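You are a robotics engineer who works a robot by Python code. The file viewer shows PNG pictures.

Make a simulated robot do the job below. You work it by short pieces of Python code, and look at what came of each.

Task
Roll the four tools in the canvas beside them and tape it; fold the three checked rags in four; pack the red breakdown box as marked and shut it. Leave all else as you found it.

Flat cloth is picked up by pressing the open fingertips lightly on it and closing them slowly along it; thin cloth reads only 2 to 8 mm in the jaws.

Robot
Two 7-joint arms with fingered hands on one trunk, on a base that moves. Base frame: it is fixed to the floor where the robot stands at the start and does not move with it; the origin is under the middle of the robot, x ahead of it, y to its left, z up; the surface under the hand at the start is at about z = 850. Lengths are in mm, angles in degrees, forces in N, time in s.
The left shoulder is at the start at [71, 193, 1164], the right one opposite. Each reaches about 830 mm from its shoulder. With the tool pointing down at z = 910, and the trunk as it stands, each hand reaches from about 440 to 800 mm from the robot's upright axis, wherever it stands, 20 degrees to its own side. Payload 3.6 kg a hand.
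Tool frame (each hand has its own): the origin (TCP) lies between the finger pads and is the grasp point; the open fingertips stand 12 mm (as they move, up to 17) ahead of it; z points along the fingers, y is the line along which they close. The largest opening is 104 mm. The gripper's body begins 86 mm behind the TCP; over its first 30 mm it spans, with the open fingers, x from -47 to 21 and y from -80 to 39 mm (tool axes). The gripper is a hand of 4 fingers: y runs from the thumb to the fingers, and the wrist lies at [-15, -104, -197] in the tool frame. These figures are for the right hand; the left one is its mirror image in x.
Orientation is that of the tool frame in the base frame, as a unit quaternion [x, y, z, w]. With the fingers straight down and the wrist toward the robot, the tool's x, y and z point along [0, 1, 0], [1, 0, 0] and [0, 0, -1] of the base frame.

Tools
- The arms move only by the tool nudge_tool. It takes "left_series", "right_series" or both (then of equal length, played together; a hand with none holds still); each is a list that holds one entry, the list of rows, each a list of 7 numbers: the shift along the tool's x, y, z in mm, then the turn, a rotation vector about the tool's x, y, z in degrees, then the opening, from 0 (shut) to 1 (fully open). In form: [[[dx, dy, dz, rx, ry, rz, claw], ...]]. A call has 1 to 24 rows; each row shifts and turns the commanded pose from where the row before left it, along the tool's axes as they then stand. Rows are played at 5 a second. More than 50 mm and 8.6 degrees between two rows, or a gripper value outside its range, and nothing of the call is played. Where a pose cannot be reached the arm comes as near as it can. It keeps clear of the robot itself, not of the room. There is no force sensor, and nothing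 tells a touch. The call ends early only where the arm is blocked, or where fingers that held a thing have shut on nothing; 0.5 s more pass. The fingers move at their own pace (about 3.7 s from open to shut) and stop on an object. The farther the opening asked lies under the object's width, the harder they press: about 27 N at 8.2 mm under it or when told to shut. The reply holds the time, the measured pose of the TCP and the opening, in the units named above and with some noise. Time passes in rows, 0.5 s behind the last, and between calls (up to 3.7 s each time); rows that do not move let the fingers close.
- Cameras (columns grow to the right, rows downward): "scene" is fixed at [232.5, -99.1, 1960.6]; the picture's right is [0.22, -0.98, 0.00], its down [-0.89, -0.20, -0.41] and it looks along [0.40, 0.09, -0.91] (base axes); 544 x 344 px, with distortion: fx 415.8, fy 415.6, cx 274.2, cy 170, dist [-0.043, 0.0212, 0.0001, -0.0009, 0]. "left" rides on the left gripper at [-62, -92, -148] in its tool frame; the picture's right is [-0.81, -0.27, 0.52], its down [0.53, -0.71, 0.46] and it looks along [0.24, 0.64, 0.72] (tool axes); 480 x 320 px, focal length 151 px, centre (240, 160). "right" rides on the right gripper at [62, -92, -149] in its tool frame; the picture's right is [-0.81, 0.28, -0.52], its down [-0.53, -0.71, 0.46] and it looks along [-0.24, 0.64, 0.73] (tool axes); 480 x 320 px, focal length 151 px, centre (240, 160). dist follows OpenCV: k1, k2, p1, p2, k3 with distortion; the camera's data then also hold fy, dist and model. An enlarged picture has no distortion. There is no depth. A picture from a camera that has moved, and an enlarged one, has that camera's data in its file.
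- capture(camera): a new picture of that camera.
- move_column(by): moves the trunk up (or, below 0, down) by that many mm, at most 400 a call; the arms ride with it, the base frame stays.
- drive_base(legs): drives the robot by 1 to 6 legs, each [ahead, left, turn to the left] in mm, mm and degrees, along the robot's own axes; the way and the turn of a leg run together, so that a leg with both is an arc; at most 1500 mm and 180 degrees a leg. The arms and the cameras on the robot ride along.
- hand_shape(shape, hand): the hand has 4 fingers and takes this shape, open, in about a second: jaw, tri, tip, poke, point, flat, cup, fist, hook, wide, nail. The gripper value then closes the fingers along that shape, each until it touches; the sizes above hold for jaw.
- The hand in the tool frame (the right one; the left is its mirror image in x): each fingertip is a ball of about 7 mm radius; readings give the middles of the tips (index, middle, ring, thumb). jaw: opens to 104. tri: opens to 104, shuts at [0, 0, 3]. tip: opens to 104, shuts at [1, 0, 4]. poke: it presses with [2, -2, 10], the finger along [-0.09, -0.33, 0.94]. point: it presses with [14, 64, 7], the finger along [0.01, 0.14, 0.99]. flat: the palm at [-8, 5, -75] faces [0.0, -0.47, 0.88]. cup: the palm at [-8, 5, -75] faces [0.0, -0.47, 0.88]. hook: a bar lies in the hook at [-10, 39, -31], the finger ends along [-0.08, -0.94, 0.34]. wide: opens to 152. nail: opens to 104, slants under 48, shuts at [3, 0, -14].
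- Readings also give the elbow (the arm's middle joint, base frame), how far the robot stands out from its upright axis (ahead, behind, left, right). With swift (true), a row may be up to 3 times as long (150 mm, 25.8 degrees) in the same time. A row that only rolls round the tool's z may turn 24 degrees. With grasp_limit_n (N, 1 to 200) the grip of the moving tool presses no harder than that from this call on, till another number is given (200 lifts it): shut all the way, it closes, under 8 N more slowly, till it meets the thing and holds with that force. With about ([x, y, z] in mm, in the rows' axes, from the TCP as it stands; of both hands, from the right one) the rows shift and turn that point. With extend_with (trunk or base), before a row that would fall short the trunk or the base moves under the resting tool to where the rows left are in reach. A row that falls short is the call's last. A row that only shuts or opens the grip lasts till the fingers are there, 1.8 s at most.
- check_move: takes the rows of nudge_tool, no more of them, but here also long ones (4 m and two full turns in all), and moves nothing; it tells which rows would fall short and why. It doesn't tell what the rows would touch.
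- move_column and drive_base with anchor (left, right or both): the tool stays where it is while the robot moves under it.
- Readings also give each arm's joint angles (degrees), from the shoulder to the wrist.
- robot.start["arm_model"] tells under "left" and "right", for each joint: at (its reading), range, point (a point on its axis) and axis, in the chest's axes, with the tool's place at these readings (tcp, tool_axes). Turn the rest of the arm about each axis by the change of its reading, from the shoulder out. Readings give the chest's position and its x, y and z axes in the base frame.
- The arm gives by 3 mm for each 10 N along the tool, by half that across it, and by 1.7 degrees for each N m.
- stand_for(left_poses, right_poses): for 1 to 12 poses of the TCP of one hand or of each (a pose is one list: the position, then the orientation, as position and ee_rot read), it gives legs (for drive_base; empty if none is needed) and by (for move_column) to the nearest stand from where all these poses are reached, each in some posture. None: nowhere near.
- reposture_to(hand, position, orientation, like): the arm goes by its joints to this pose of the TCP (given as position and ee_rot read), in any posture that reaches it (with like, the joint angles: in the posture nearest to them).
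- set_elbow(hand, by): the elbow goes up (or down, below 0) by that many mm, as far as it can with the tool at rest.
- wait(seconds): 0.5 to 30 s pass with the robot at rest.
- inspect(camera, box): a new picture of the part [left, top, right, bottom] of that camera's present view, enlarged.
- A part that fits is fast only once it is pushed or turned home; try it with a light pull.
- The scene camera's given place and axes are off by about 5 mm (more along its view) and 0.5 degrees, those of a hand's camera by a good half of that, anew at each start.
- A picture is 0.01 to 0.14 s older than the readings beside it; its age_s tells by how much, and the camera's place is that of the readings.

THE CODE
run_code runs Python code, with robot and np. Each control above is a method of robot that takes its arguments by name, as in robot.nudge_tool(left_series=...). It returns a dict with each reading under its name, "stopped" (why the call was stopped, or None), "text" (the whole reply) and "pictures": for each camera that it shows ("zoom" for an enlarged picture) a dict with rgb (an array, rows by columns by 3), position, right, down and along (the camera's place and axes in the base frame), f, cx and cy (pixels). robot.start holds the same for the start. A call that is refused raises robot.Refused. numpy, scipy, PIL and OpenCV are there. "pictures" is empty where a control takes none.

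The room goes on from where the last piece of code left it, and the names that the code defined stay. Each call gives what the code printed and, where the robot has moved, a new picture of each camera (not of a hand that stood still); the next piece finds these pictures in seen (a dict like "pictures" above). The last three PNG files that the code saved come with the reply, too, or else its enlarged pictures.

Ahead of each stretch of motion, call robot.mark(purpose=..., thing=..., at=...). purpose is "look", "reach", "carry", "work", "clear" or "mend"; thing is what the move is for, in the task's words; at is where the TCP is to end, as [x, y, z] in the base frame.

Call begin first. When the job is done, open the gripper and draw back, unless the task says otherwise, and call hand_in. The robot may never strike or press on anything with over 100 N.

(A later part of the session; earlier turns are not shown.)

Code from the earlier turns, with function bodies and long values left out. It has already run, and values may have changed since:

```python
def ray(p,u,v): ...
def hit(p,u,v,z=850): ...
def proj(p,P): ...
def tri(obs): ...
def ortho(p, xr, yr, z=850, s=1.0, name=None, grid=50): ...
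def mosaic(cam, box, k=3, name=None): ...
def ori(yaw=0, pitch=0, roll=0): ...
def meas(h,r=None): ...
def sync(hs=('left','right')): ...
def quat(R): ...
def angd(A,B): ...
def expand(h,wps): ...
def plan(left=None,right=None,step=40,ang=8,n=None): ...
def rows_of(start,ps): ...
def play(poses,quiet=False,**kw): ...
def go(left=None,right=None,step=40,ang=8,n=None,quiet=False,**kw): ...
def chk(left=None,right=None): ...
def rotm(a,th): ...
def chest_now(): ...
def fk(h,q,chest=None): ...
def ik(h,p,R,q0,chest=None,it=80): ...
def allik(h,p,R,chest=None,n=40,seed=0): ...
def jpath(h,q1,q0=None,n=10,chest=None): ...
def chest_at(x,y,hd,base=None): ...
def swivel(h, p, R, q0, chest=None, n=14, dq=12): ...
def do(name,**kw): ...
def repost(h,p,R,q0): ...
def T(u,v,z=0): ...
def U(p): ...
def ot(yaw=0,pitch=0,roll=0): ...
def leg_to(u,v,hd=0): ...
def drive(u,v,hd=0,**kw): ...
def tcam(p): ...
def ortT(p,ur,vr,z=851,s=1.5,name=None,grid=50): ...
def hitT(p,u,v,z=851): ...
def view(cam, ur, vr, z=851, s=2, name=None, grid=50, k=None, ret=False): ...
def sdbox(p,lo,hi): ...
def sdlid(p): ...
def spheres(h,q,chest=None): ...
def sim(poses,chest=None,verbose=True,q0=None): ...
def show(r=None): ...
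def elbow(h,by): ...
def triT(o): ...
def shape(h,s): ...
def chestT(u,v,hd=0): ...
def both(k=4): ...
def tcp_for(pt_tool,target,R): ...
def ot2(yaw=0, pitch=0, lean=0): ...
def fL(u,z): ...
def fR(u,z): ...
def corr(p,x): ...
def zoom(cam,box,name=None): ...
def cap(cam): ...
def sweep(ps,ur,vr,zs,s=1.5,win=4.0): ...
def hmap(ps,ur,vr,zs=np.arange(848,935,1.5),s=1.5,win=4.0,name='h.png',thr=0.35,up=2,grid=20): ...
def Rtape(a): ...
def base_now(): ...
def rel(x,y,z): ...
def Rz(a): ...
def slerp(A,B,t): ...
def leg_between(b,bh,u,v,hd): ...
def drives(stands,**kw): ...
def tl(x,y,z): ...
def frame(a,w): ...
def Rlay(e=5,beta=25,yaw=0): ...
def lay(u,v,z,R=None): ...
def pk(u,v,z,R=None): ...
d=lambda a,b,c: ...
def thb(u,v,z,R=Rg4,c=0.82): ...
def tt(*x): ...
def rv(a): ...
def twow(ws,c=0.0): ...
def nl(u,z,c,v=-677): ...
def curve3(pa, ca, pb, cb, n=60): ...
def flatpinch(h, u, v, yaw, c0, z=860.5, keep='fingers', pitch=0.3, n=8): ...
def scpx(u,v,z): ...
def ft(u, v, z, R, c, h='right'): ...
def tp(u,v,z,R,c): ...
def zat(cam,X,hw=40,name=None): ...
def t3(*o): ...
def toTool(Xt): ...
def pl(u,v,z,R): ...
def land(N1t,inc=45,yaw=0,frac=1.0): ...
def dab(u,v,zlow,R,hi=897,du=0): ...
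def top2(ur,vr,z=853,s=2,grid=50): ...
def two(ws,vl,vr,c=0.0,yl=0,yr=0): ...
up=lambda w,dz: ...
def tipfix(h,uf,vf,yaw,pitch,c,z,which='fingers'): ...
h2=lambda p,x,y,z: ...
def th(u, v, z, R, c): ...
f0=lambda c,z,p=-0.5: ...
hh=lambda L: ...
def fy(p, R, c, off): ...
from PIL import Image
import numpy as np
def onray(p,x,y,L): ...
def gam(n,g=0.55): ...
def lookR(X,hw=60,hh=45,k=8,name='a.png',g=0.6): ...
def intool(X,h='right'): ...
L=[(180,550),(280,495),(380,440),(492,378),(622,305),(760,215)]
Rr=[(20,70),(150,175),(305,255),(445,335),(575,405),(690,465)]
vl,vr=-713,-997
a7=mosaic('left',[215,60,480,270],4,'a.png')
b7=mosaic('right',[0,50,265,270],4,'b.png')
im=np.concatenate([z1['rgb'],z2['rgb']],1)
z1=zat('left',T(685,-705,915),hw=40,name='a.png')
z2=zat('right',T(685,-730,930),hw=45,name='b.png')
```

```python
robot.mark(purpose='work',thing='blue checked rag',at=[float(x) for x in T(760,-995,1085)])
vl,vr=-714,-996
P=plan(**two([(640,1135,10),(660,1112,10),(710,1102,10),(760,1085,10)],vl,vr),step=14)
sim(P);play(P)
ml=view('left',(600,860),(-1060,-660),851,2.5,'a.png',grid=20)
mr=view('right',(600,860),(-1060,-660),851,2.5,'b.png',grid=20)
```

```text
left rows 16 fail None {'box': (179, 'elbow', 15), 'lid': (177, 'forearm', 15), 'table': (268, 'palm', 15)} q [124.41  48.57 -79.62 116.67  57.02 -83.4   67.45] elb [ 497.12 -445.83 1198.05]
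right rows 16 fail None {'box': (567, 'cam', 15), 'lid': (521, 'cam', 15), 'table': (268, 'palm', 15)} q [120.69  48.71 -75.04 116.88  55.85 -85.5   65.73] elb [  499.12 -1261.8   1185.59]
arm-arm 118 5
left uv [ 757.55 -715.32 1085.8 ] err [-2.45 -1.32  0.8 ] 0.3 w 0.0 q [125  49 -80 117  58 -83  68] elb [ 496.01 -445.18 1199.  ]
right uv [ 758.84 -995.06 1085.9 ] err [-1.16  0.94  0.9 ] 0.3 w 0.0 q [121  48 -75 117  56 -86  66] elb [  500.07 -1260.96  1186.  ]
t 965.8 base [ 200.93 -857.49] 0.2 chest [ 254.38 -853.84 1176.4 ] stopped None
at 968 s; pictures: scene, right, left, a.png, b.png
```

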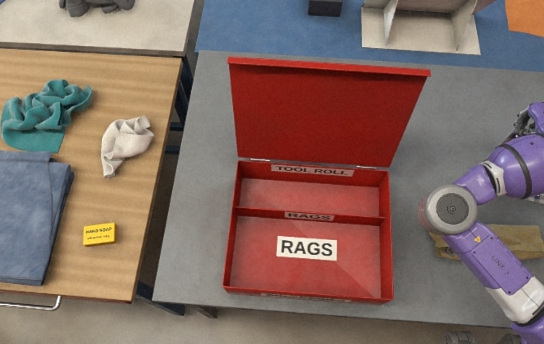

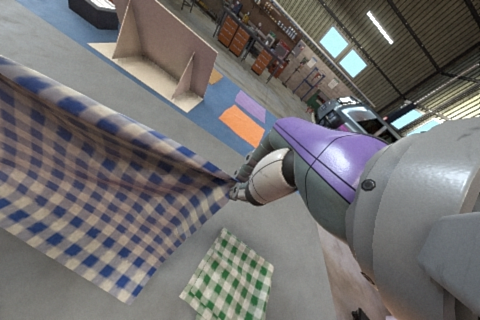

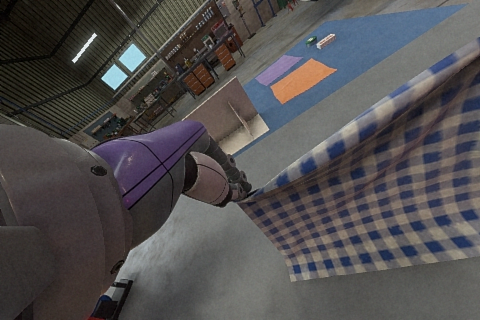

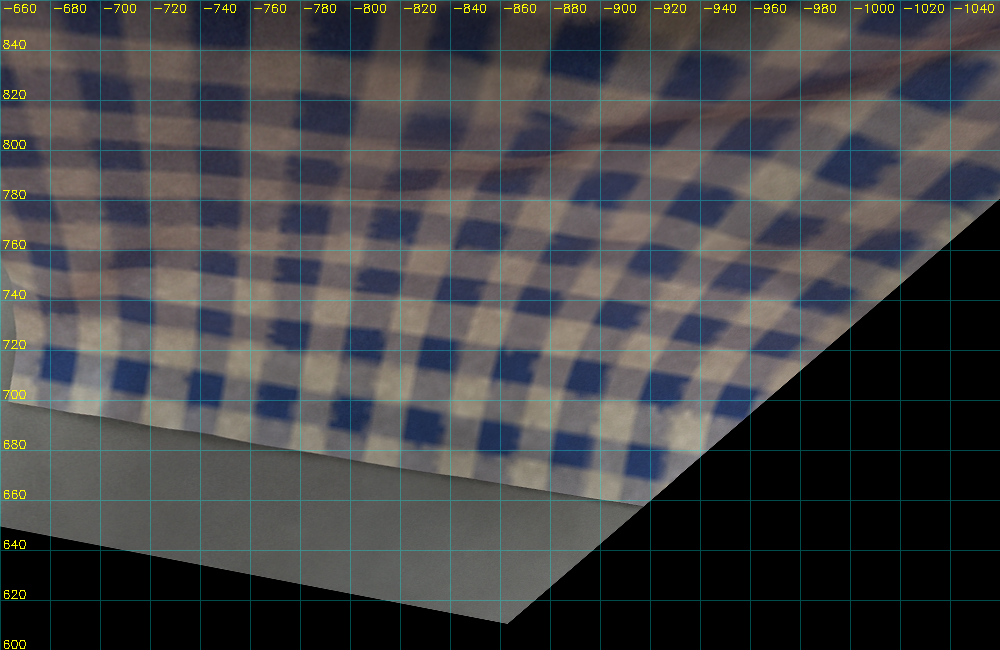

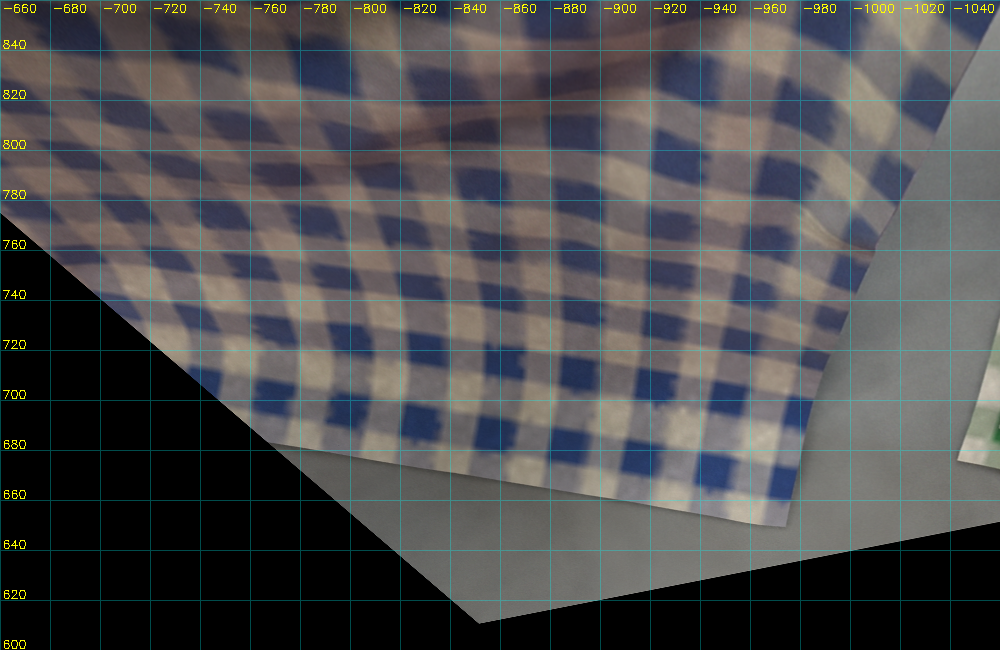

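```python
robot.mark(purpose='work',thing='blue checked rag',at=[float(x) for x in T(848,-993,985)])
def two2(ws,c=0.0):
    # each: (ul,vl,zl, ur,vr,zr, pitch, yaw[,claw])
    return dict(left=[(T(*w[0:3]),ot(w[7],w[6]),w[8] if len(w)>8 else c) for w in ws],right=[(T(*w[3:6]),ot(w[7],w[6]),w[8] if len(w)>8 else c) for w in ws])
P=plan(**two2([(825,-715,1035,808,-995,1040,10,-3),(882,-715,972,848,-993,985,12,-6)]),step=14)
print([round(float(np.linalg.norm(l[0]-r[0]))) for l,r in zip(P['left'],P['right'])])
sim(P);play(P)
ml=view('left',(620,900),(-1060,-640),851,2.5,'a.png',grid=20)
mr=view('right',(620,900),(-1060,-640),851,2.5,'b.png',grid=20)
```

```text
[282, 281, 281, 281, 281, 281, 280, 280, 280, 280, 280, 280, 280]
left rows 13 fail None {'box': (140, 'elbow', 12), 'lid': (136, 'forearm', 12), 'table': (156, 'palm', 12)} q [112.54  39.15 -85.87  88.59  47.51 -56.94  54.71] elb [ 530.56 -486.32 1143.22]
right rows 13 fail None {'box': (519, 'cam', 12), 'lid': (497, 'cam', 12), 'table': (169, 'palm', 12)} q [111.08  39.78 -82.22  98.84  39.85 -73.92  69.7 ] elb [  529.47 -1223.35  1138.7 ]
arm-arm 117 8
left uv [ 879.82 -716.72  972.8 ] err [-2.18 -1.72  0.8 ] 0.2 w 0.0 q [112  39 -85  89  47 -58  55] elb [ 530.32 -485.76 1141.  ]
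right uv [ 847.12 -992.43  985.5 ] err [-0.88  0.57  0.5 ] 0.3 w 0.0 q [111  40 -82  99  40 -74  70] elb [  528.94 -1223.86  1138.  ]
t 971.3 base [ 200.93 -857.49] 0.2 chest [ 254.78 -853.9  1175.7 ] stopped None
at 971 s; pictures: scene, right, left, a.png, b.png
```

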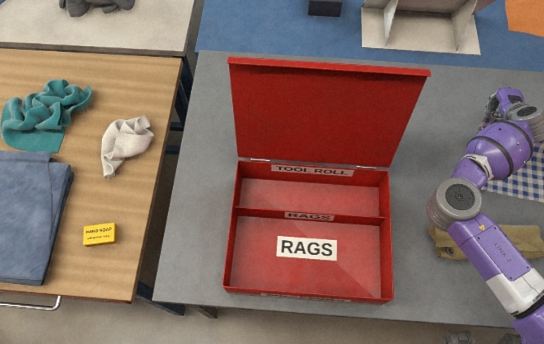

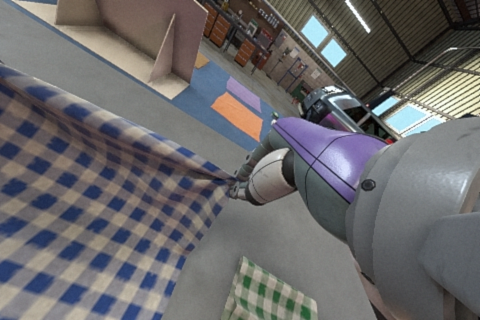

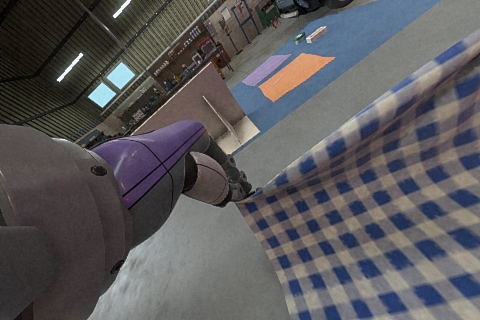

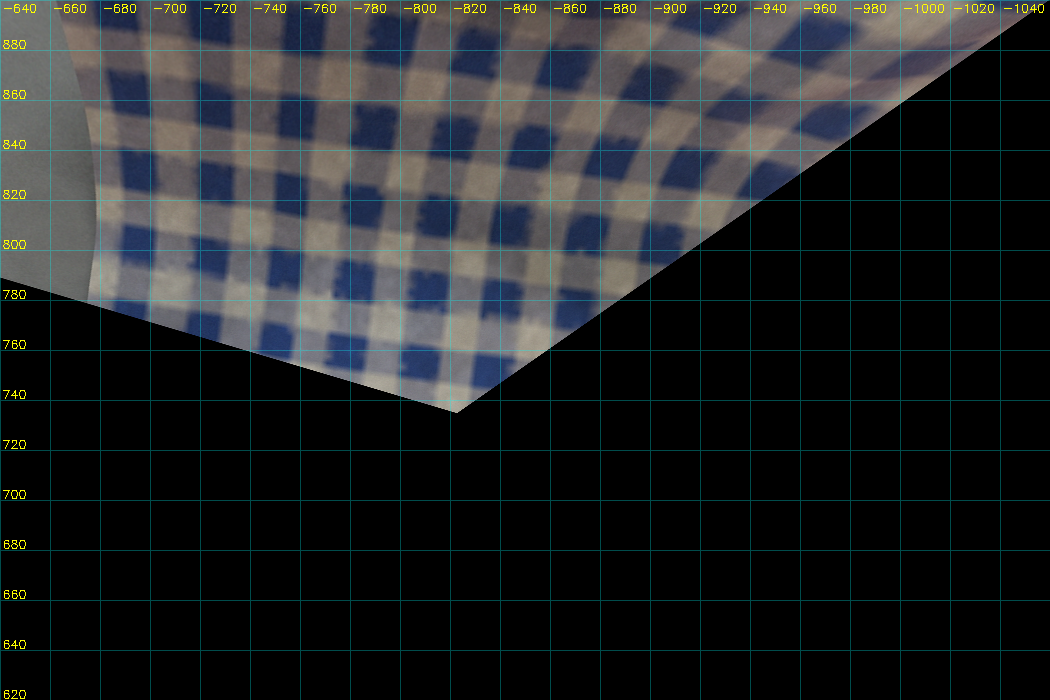

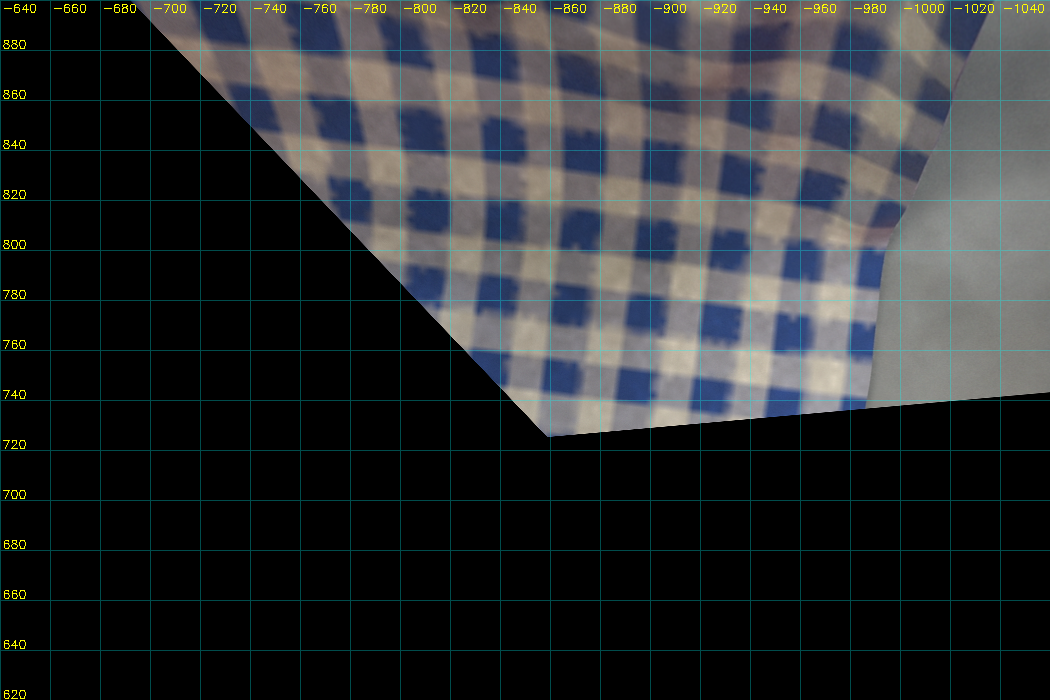

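```python
ms=view('scene',(620,900),(-960,-640),851,2.5,'c.png',grid=20)
a7=mosaic('left',[215,30,480,320],3.5,'a.png');gam('a.png',0.75)
b7=mosaic('right',[0,30,265,320],3.5,'b.png');gam('b.png',0.75)
```

```text
at 971 s; pictures: c.png, a.png, b.png
```

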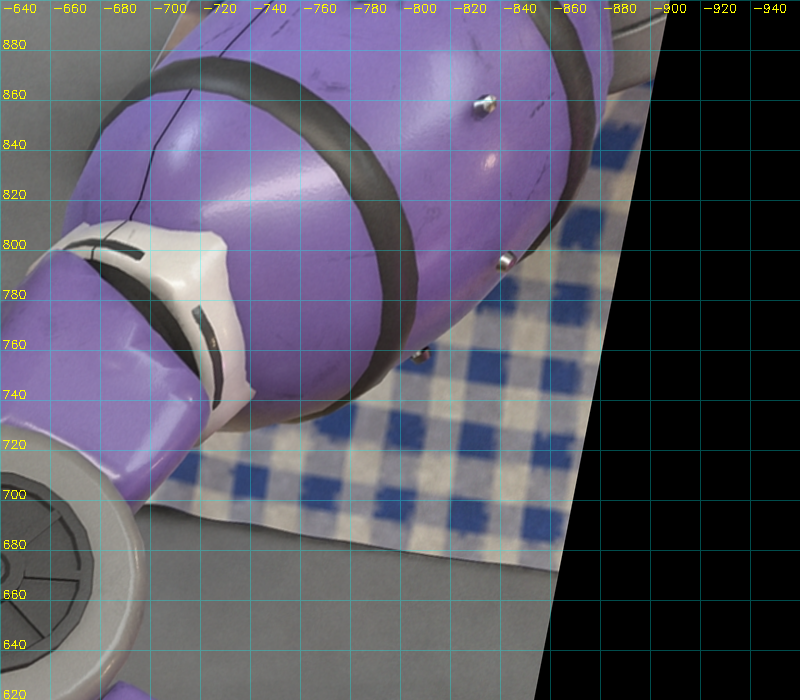

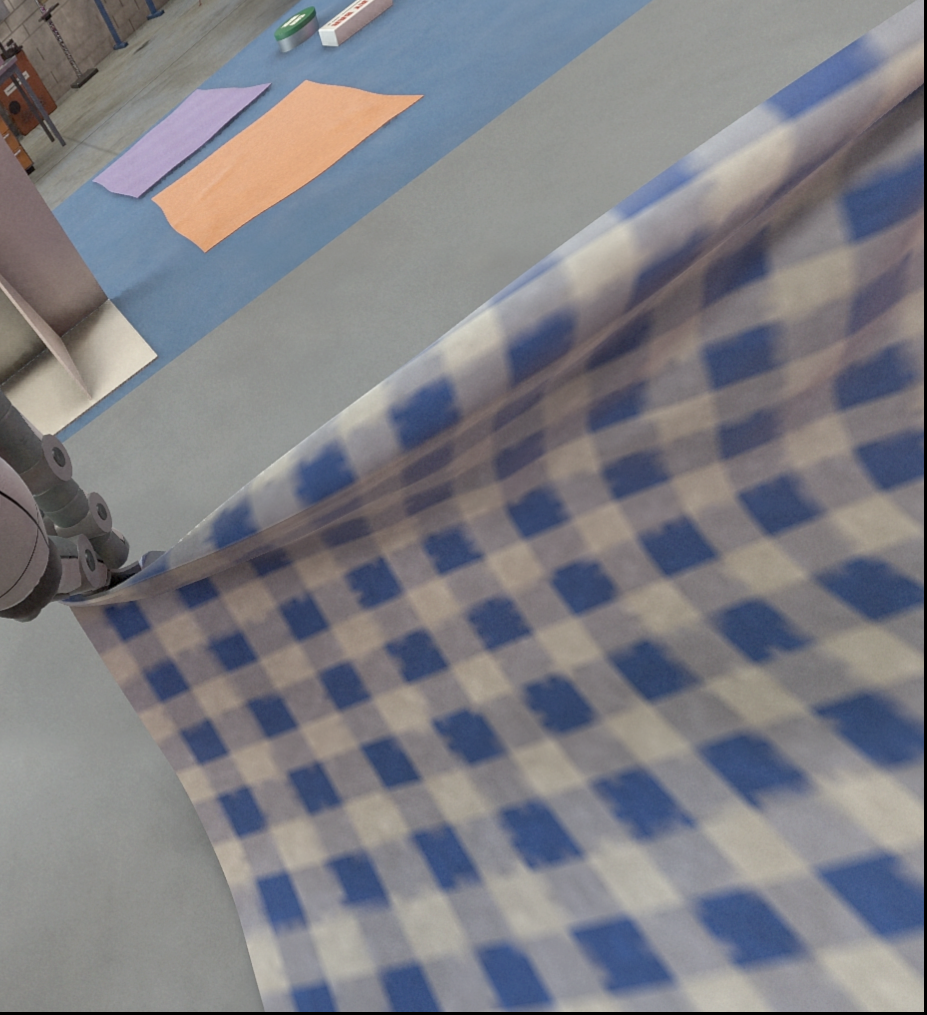

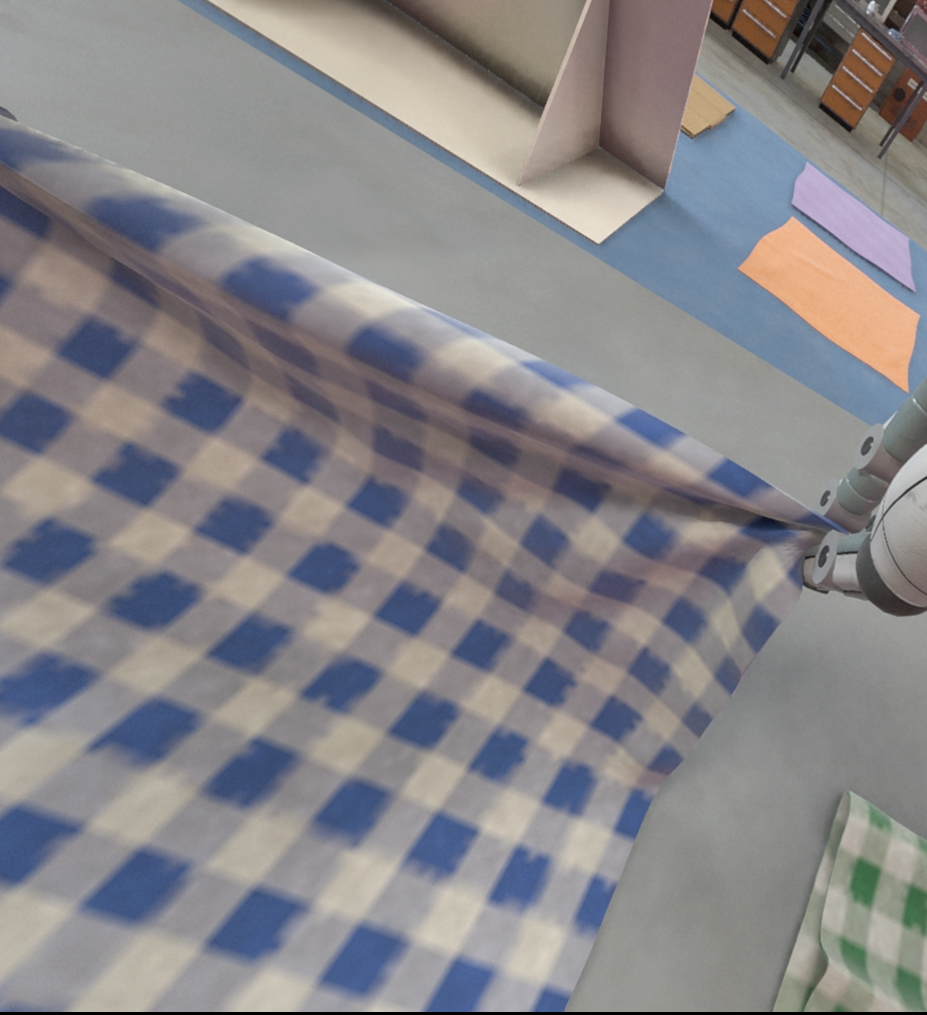

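```python
robot.mark(purpose='work',thing='blue checked rag',at=[float(x) for x in T(700,-972,892)])
P=plan(**two2([(884,-715,942,845,-992,958,13,-8),(850,-711,921,802,-987,930,17,-10),(802,-705,904,745,-979,906,21,-10),(768,-701,892,702,-973,892,24,-10)]),step=12)
print([round(float(np.linalg.norm(l[0]-r[0]))) for l,r in zip(P['left'],P['right'])])
r_=sim(P)
```

```text
[280, 280, 280, 280, 280, 280, 280, 280, 280, 280, 280, 280, 280, 280, 280, 280, 280, 280]
left rows 18 fail None {'box': (58, 'elbow', 17), 'lid': (132, 'forearm', 2), 'table': (75, 'palm', 17)} q [ 91.39  57.11 -84.96 119.56   8.7  -54.08  78.26] elb [ 445.65 -414.76 1080.85]
right rows 18 fail None {'box': (467, 'cam', 17), 'lid': (478, 'cam', 14), 'table': (75, 'palm', 17)} q [ 94.32  44.3  -94.59 131.31   2.7  -95.57  98.17] elb [  494.77 -1243.13  1065.03]
arm-arm 116 13
at 971 s; pictures: none, as the robot has not moved
```

```python
play(P)
ml=view('left',(640,900),(-1060,-640),856,2.5,'a.png',grid=20)
mr=view('right',(640,900),(-1060,-640),856,2.5,'b.png',grid=20)
a7=mosaic('left',[215,60,480,320],3.5);b7=mosaic('right',[0,60,265,320],3.5)
Image.fromarray(np.concatenate([a7['rgb'],b7['rgb']],1)).save('c.png')
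```

```text
left uv [ 765.84 -702.01  892.6 ] err [-2.16 -1.01  0.6 ] 0.1 w 0.0 q [ 91  57 -85 120   8 -55  78] elb [ 444.92 -415.2  1081.  ]
right uv [ 701.26 -972.5   892.7 ] err [-0.74  0.5   0.7 ] 0.4 w 0.0 q [ 94  44 -95 131   2 -96  99] elb [  494.7  -1242.95  1066.  ]
t 975.5 base [ 200.93 -857.49] 0.2 chest [ 254.38 -853.84 1176.3 ] stopped None
at 976 s; pictures: scene, right, left, a.png, b.png, c.png
```

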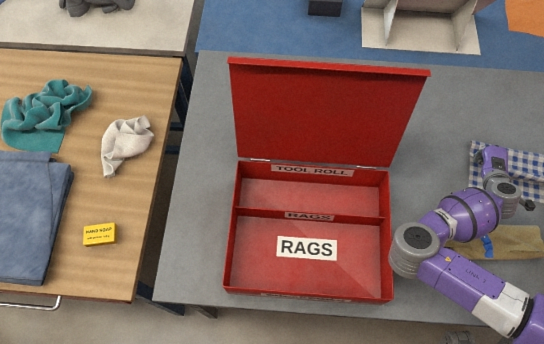

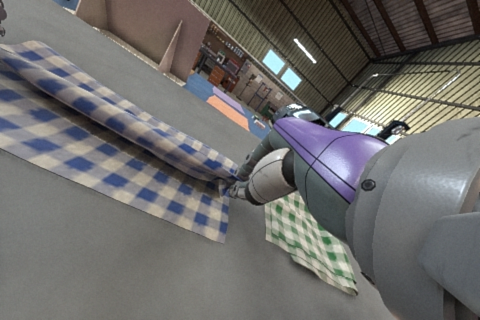

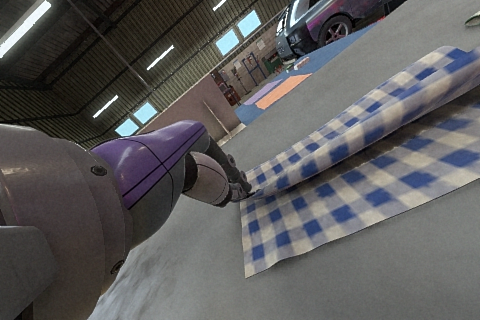

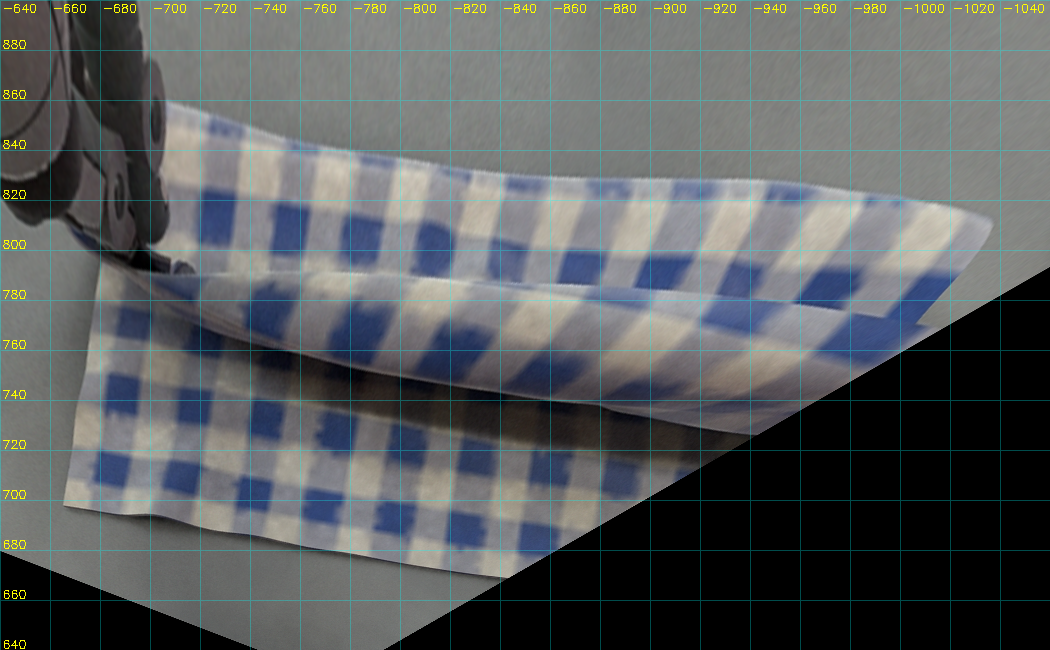

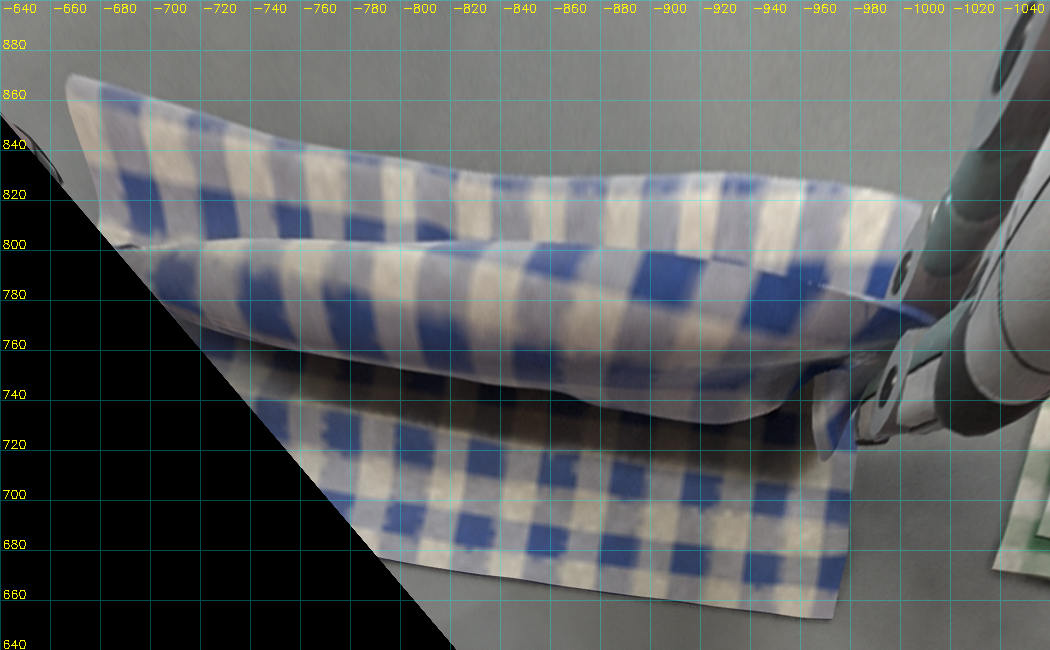

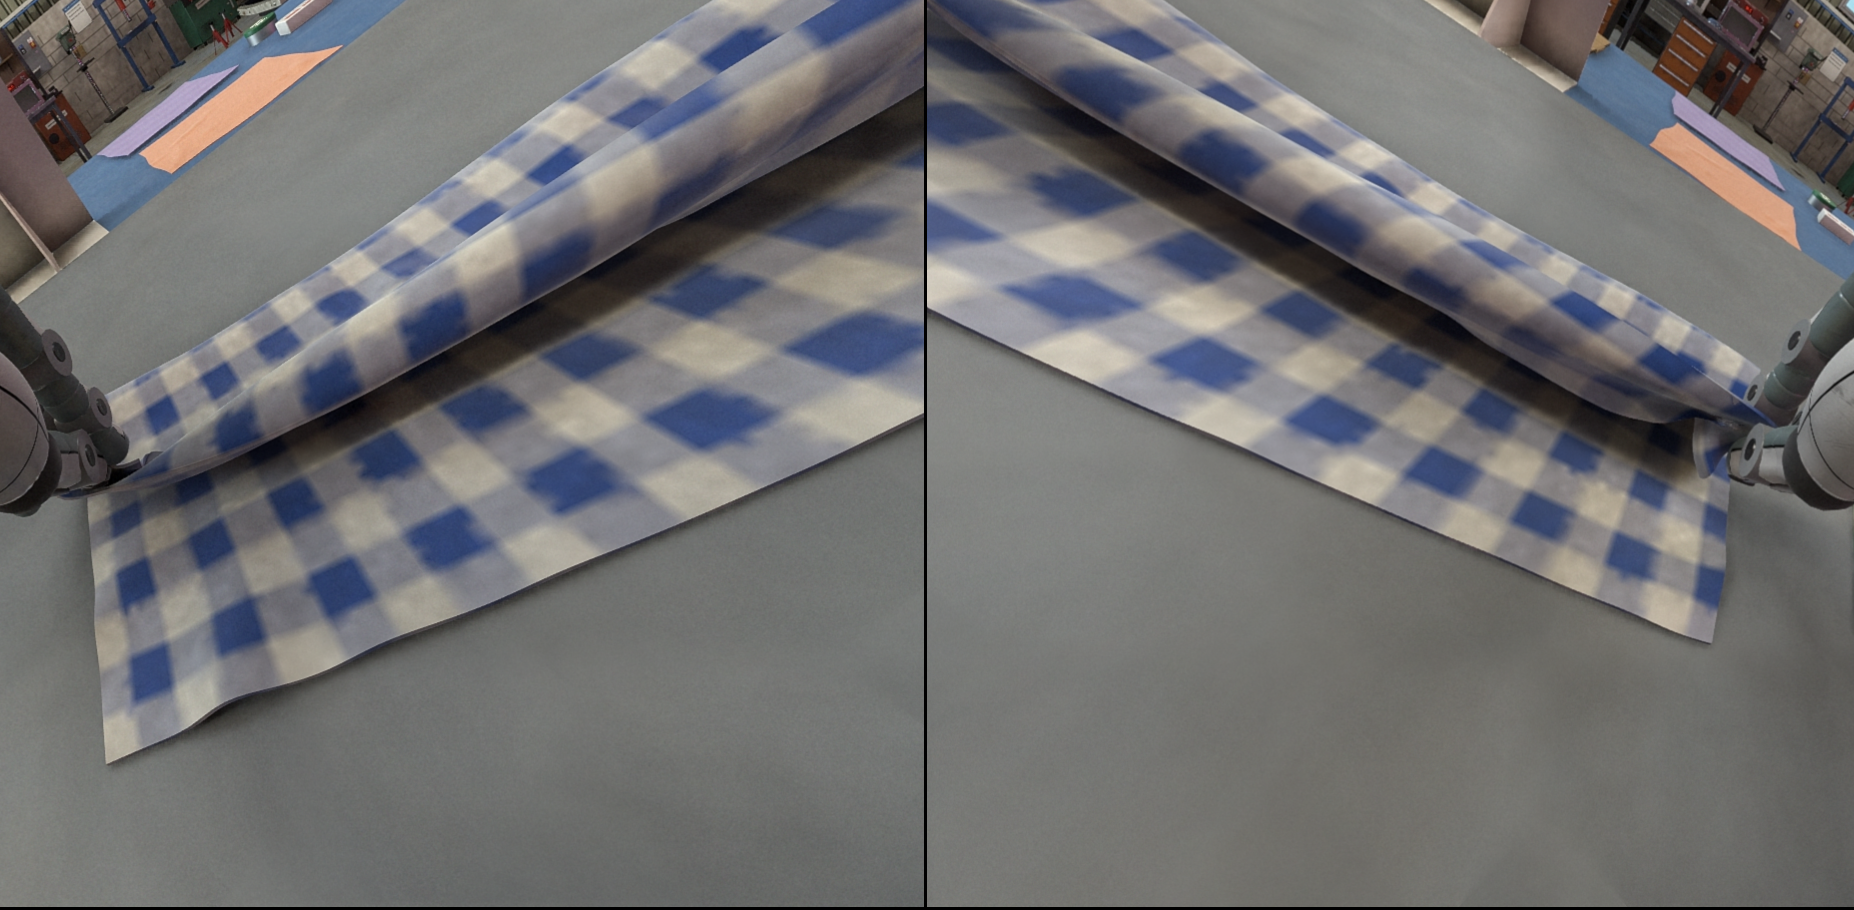

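```python
P=plan(**two2([(748,-698,897,694,-972,893,36,-10),(724,-695,893,682,-971,888,44,-10)]),step=8,ang=4)
print([round(float(np.linalg.norm(l[0]-r[0]))) for l,r in zip(P['left'],P['right'])])
r_=sim(P)
for h in r_: print(h,[np.round(q).astype(int).tolist() for q,S in r_[h]][::2])
```

```text
[280, 279, 279, 279, 279, 279, 279]
left rows 7 fail None {'box': (23, 'forearm', 6), 'lid': (174, 'forearm', 0), 'table': (50, 'palm', 6)} q [ 72.83  62.62 -83.41 127.04 -35.79 -56.75 100.76] elb [ 392.35 -397.26 1048.7 ]
right rows 7 fail None {'box': (460, 'cam', 6), 'lid': (480, 'cam', 0), 'table': (45, 'palm', 6)} q [  88.02   40.72 -107.71  130.7   -29.91 -105.71  104.04] elb [  488.25 -1228.47  1030.96]
arm-arm 115 4
left [[88, 58, -84, 122, 0, -54, 83], [81, 61, -83, 125, -16, -54, 91], [77, 62, -83, 126, -26, -55, 96], [73, 63, -83, 127, -36, -57, 101]]
right [[93, 44, -97, 132, -4, -97, 100], [91, 43, -102, 132, -16, -101, 102], [90, 42, -105, 132, -23, -103, 103], [88, 41, -108, 131, -30, -106, 104]]
at 976 s; pictures: none, as the robot has not moved
```

```python
P=plan(left=[(T(748,-698,897),ot(-4,35),0.0),(T(724,-695,893),ot(0,42),0.0)],right=[(T(694,-972,893),ot(-10,36),0.0),(T(682,-971,888),ot(-10,44),0.0)],step=8,ang=4)
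r_=sim(P)
play(P)
ml=view('left',(640,900),(-1060,-640),856,2.5,'a.png',grid=20)
mr=view('right',(640,900),(-1060,-640),856,2.5,'b.png',grid=20)
a7=mosaic('left',[215,60,480,320],3.5);b7=mosaic('right',[0,60,265,320],3.5)
Image.fromarray(np.concatenate([a7['rgb'],b7['rgb']],1)).save('c.png')
```

```text
left rows 8 fail None {'box': (13, 'elbow', 7), 'lid': (173, 'forearm', 0), 'table': (54, 'palm', 7)} q [ 75.23  56.75 -85.48 128.64 -29.66 -72.78  96.69] elb [ 415.66 -415.97 1035.25]
right rows 8 fail None {'box': (460, 'cam', 7), 'lid': (480, 'cam', 0), 'table': (45, 'palm', 7)} q [  88.02   40.72 -107.71  130.7   -29.91 -105.71  104.04] elb [  488.25 -1228.47  1030.96]
arm-arm 88 7
left uv [ 721.34 -695.99  893.2 ] err [-2.66 -0.99  0.2 ] 0.2 w 0.0 q [ 75  57 -86 129 -30 -73  97] elb [ 415.49 -415.81 1036.  ]
right uv [ 681.03 -969.84  888.5 ] err [-0.97  1.16  0.5 ] 0.0 w 0.0 q [  87   41 -107  131  -31 -105  103] elb [  485.76 -1228.45  1028.  ]
t 977.6 base [ 200.93 -857.49] 0.2 chest [ 254.2  -853.71 1177.5 ] stopped None
at 978 s; pictures: scene, right, left, a.png, b.png, c.png
```

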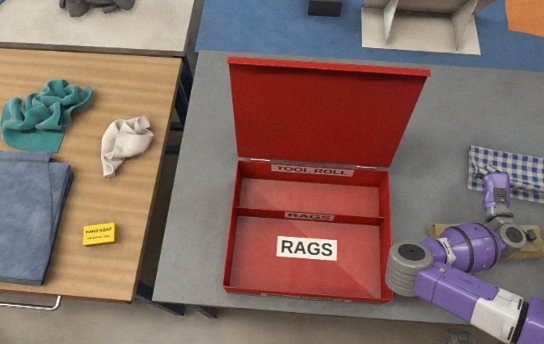

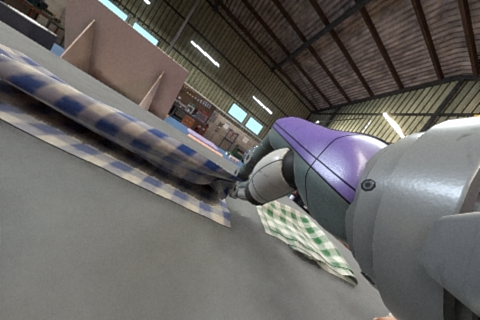

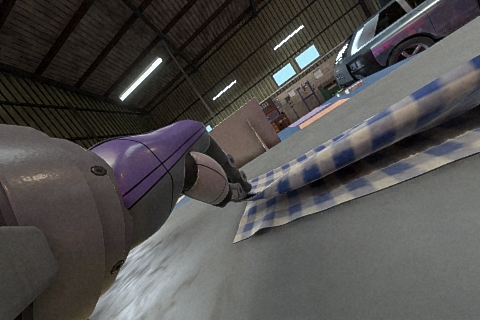

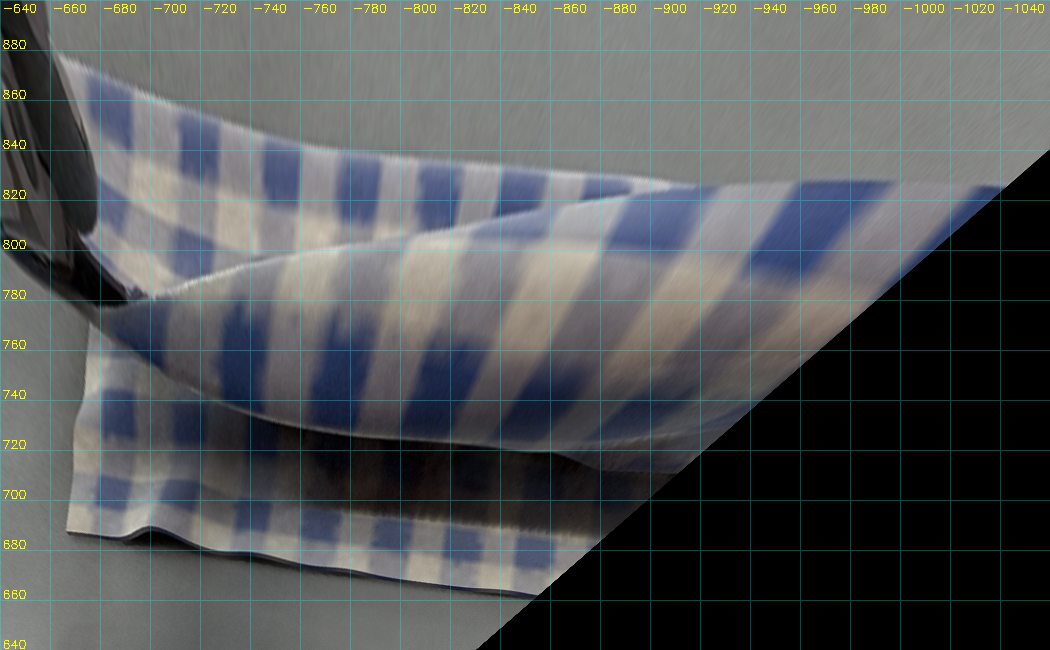

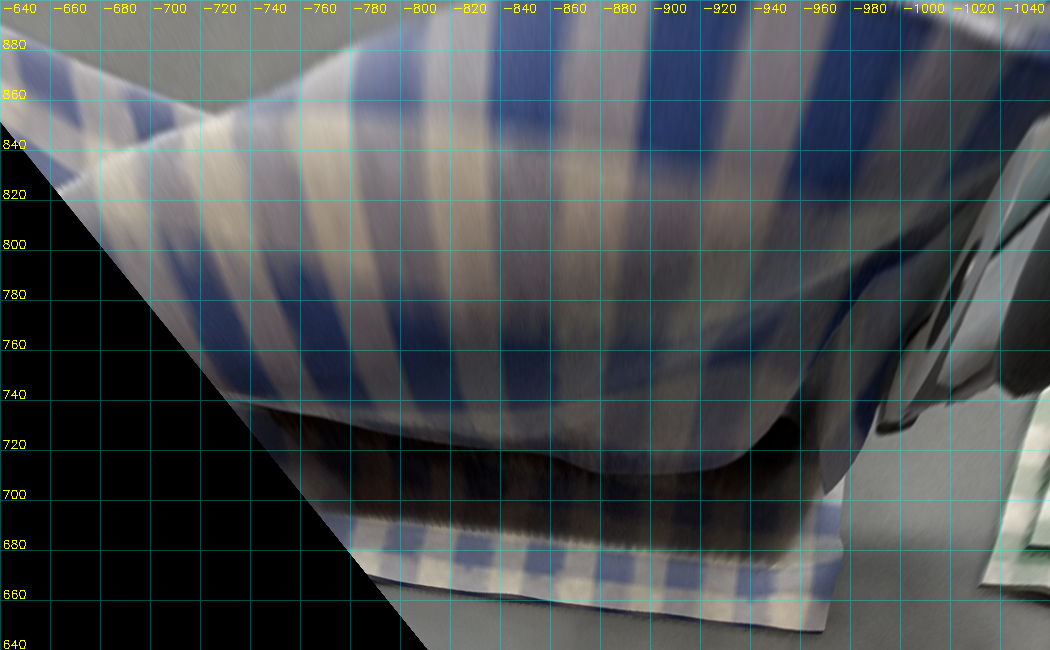

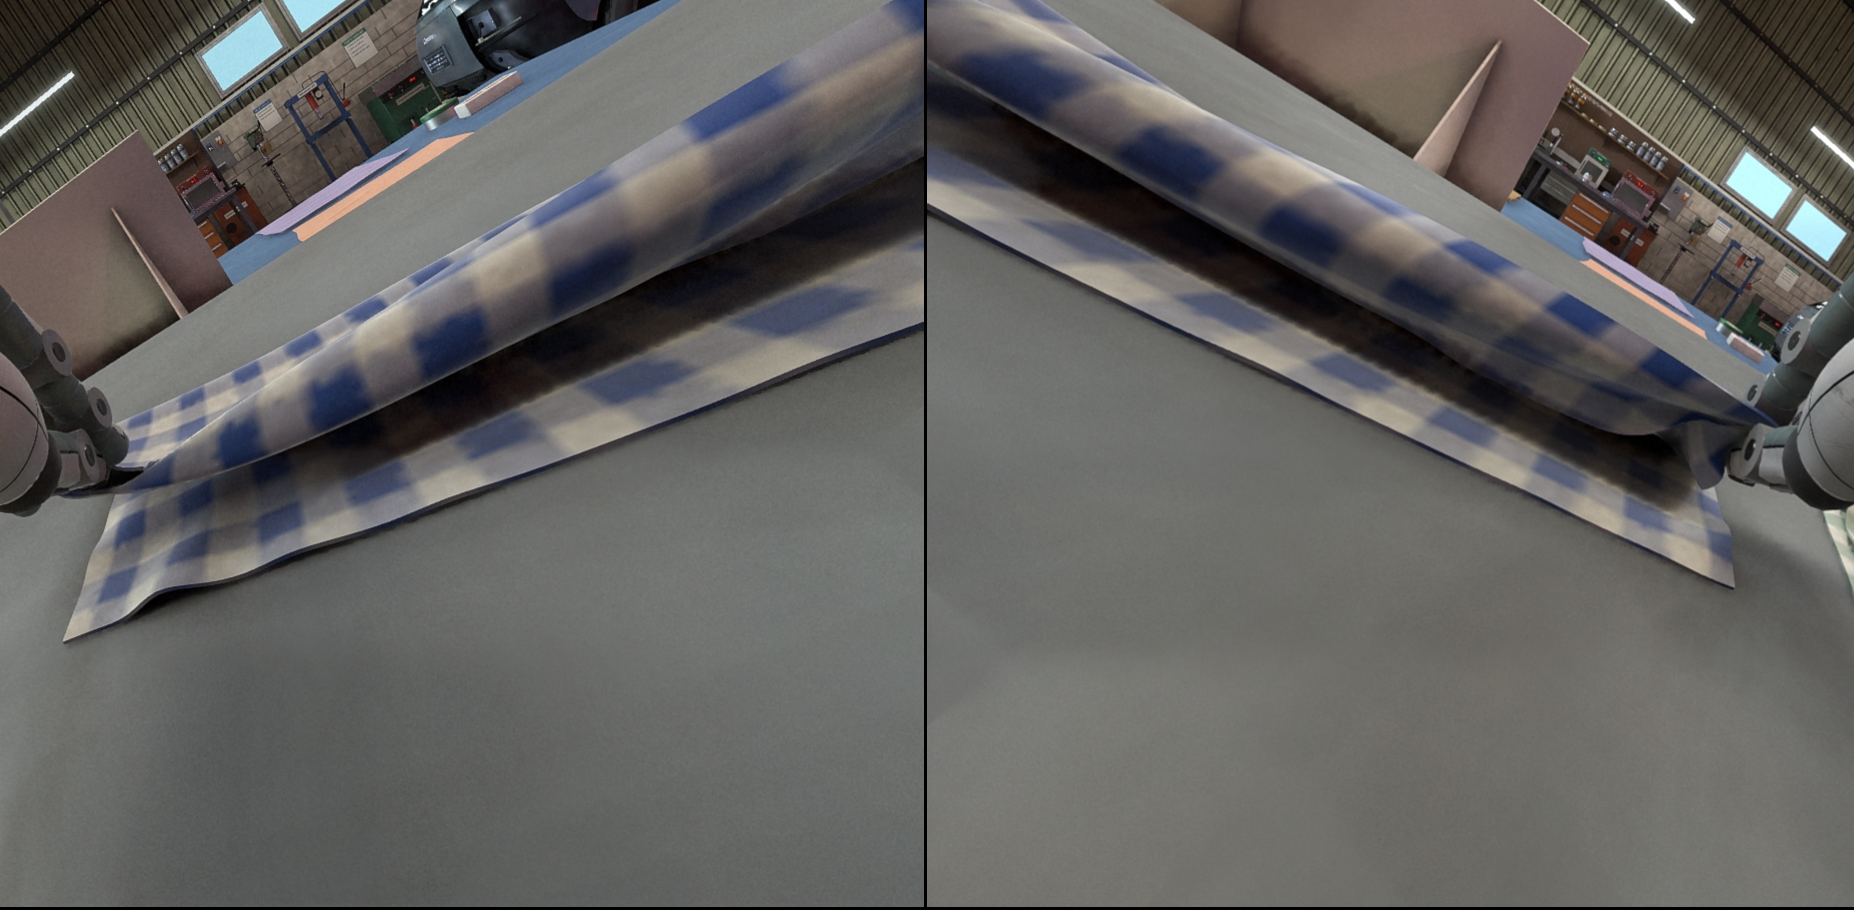

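```python
ms=view('scene',(640,900),(-900,-640),862,4,'c.png',grid=20)
s0=mosaic('scene',[330,130,544,320],5,'a.png')
print(triT([(a7,360,395),(b7,5,60)]))
for nm,pa,pb in [('A5',(450,340),(1010-927,65)),('A5b',(450,340),(1170-927,155)),('A6',(590,275),(1170-927,155)),('A6b',(590,275),(1310-927,230)),('hem',(683,128),(1475-927,247)),('hemb',(683,128),(1335-927,178)),('hemc',(683,128),(1585-927,290))]:
    print(nm,triT([(a7,*pa),(b7,*pb)]))
```

```text
(array([ 678.87, -774.63,  881.17]), array([2.8, 2.8]))
A5 (array([ 664.14, -792.34,  890.38]), array([1.6, 1.6]))
A5b (array([ 693.2 , -801.14,  879.  ]), array([0.2, 0.2]))
A6 (array([ 661.68, -816.51,  889.87]), array([1.4, 1.4]))
A6b (array([ 689.78, -831.35,  878.92]), array([0.4, 0.4]))
hem (array([ 696.69, -863.47,  895.11]), array([0., 0.]))
hemb (array([ 663.06, -839.17,  902.88]), array([3., 3.]))
hemc (array([ 741.98, -897.25,  886.74]), array([6.1, 6.1]))
at 978 s; pictures: c.png, a.png
```

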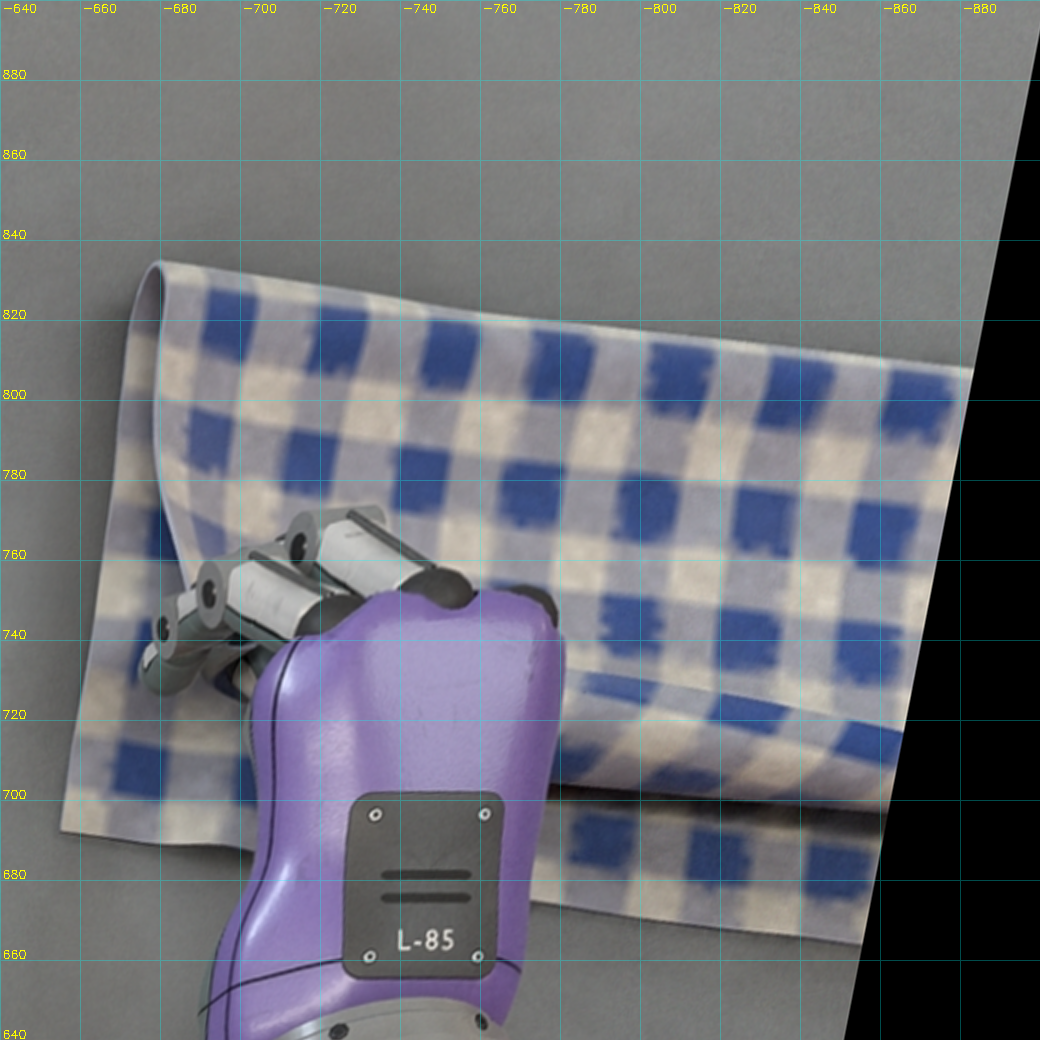

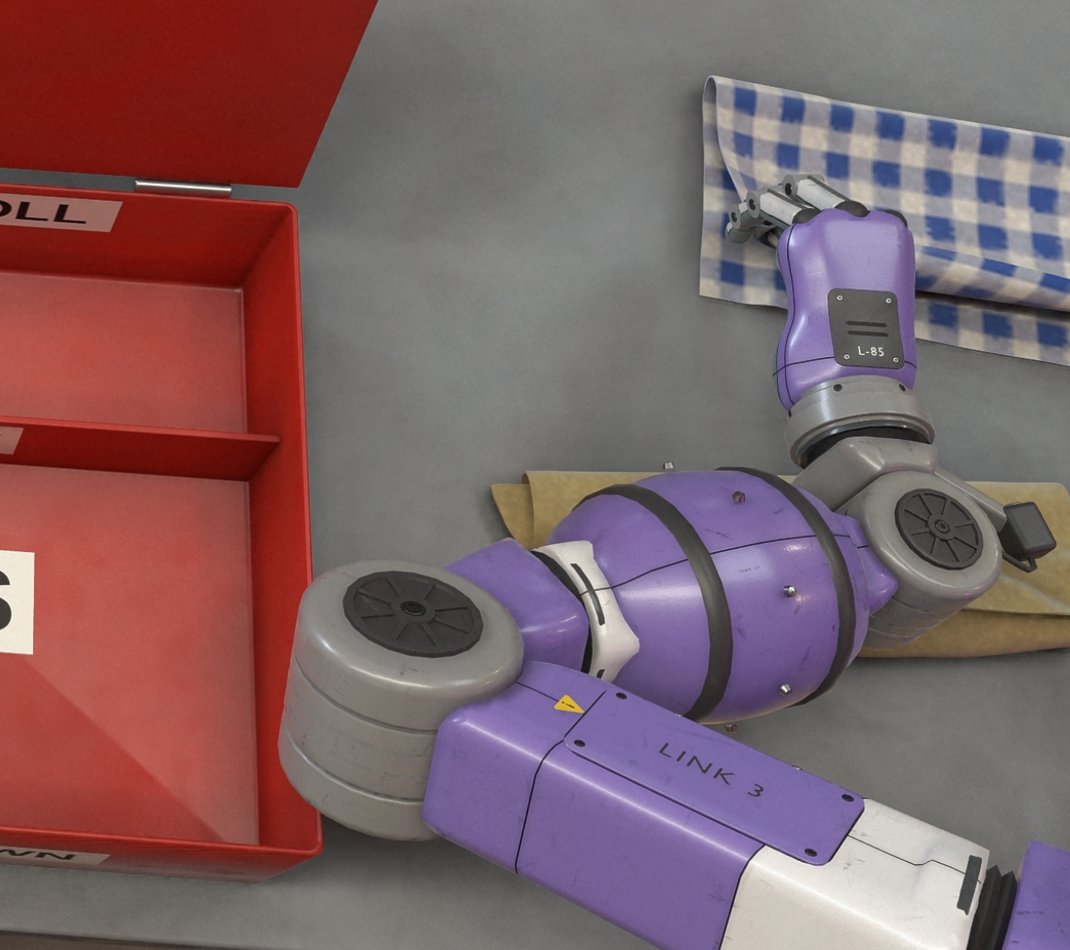

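```python
def gate(P,box=25,table=25,**kw):
    import io,contextlib,re
    s=io.StringIO()
    with contextlib.redirect_stdout(s): sim(P,**kw)
    t=s.getvalue();print(t,end='')
    ok=all(x=='None' for x in re.findall(r'fail (\w+)',t))
    ok&=all(int(x)>=box for x in re.findall(r"'(?:box|lid)': \((-?\d+)",t))
    ok&=all(int(x)>=table for x in re.findall(r"'table': \((-?\d+)",t))
    ok&=all(int(x)>=15 for x in re.findall(r"arm-arm (-?\d+)",t))
    print('GATE',ok);return ok
WL=[(762,-700,925,-6,34),(802,-704,945,-8,26),(835,-708,935,-10,20),(800,-704,905,-10,22),(767,-700,885,-10,26),(746,-698,871,-10,28)]
WR=[(715,-973,925,-10,36),(750,-977,945,-10,28),(785,-981,940,-10,22),(745,-977,905,-10,26),(705,-972,882,-10,32),(679,-969,869,-10,34)]
P=plan(left=[(T(*w[:3]),ot(w[3],w[4]),0.0) for w in WL],right=[(T(*w[:3]),ot(w[3],w[4]),0.0) for w in WR],step=14,ang=5)
print([round(float(np.linalg.norm(l[0]-r[0]))) for l,r in zip(P['left'],P['right'])])
gate(P,box=12)
r_=sim(P,verbose=False);print([round(float(U(fk('left',q,None)[2][3])[2])) for q,S in r_['left']])
```

```text
[279, 278, 278, 277, 277, 277, 278, 278, 278, 278, 278, 278, 278, 278, 278, 279, 279, 279, 279, 279, 279, 279]
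left rows 22 fail None {'box': (23, 'elbow', 0), 'lid': (143, 'forearm', 10), 'table': (53, 'palm', 21)} q [ 83.11  59.04 -84.26 122.22  -5.24 -53.74  85.12] elb [ 424.53 -408.22 1064.03]
right rows 22 fail None {'box': (460, 'cam', 21), 'lid': (475, 'cam', 8), 'table': (44, 'palm', 21)} q [  86.75   41.98 -102.11  131.21  -18.53 -101.18  102.45] elb [  483.65 -1233.38  1032.03]
arm-arm 91 0
GATE True
[1046, 1055, 1064, 1073, 1079, 1086, 1092, 1099, 1102, 1105, 1108, 1103, 1099, 1094, 1090, 1086, 1081, 1077, 1073, 1070, 1067, 1064]
at 978 s; pictures: none, as the robot has not moved
```

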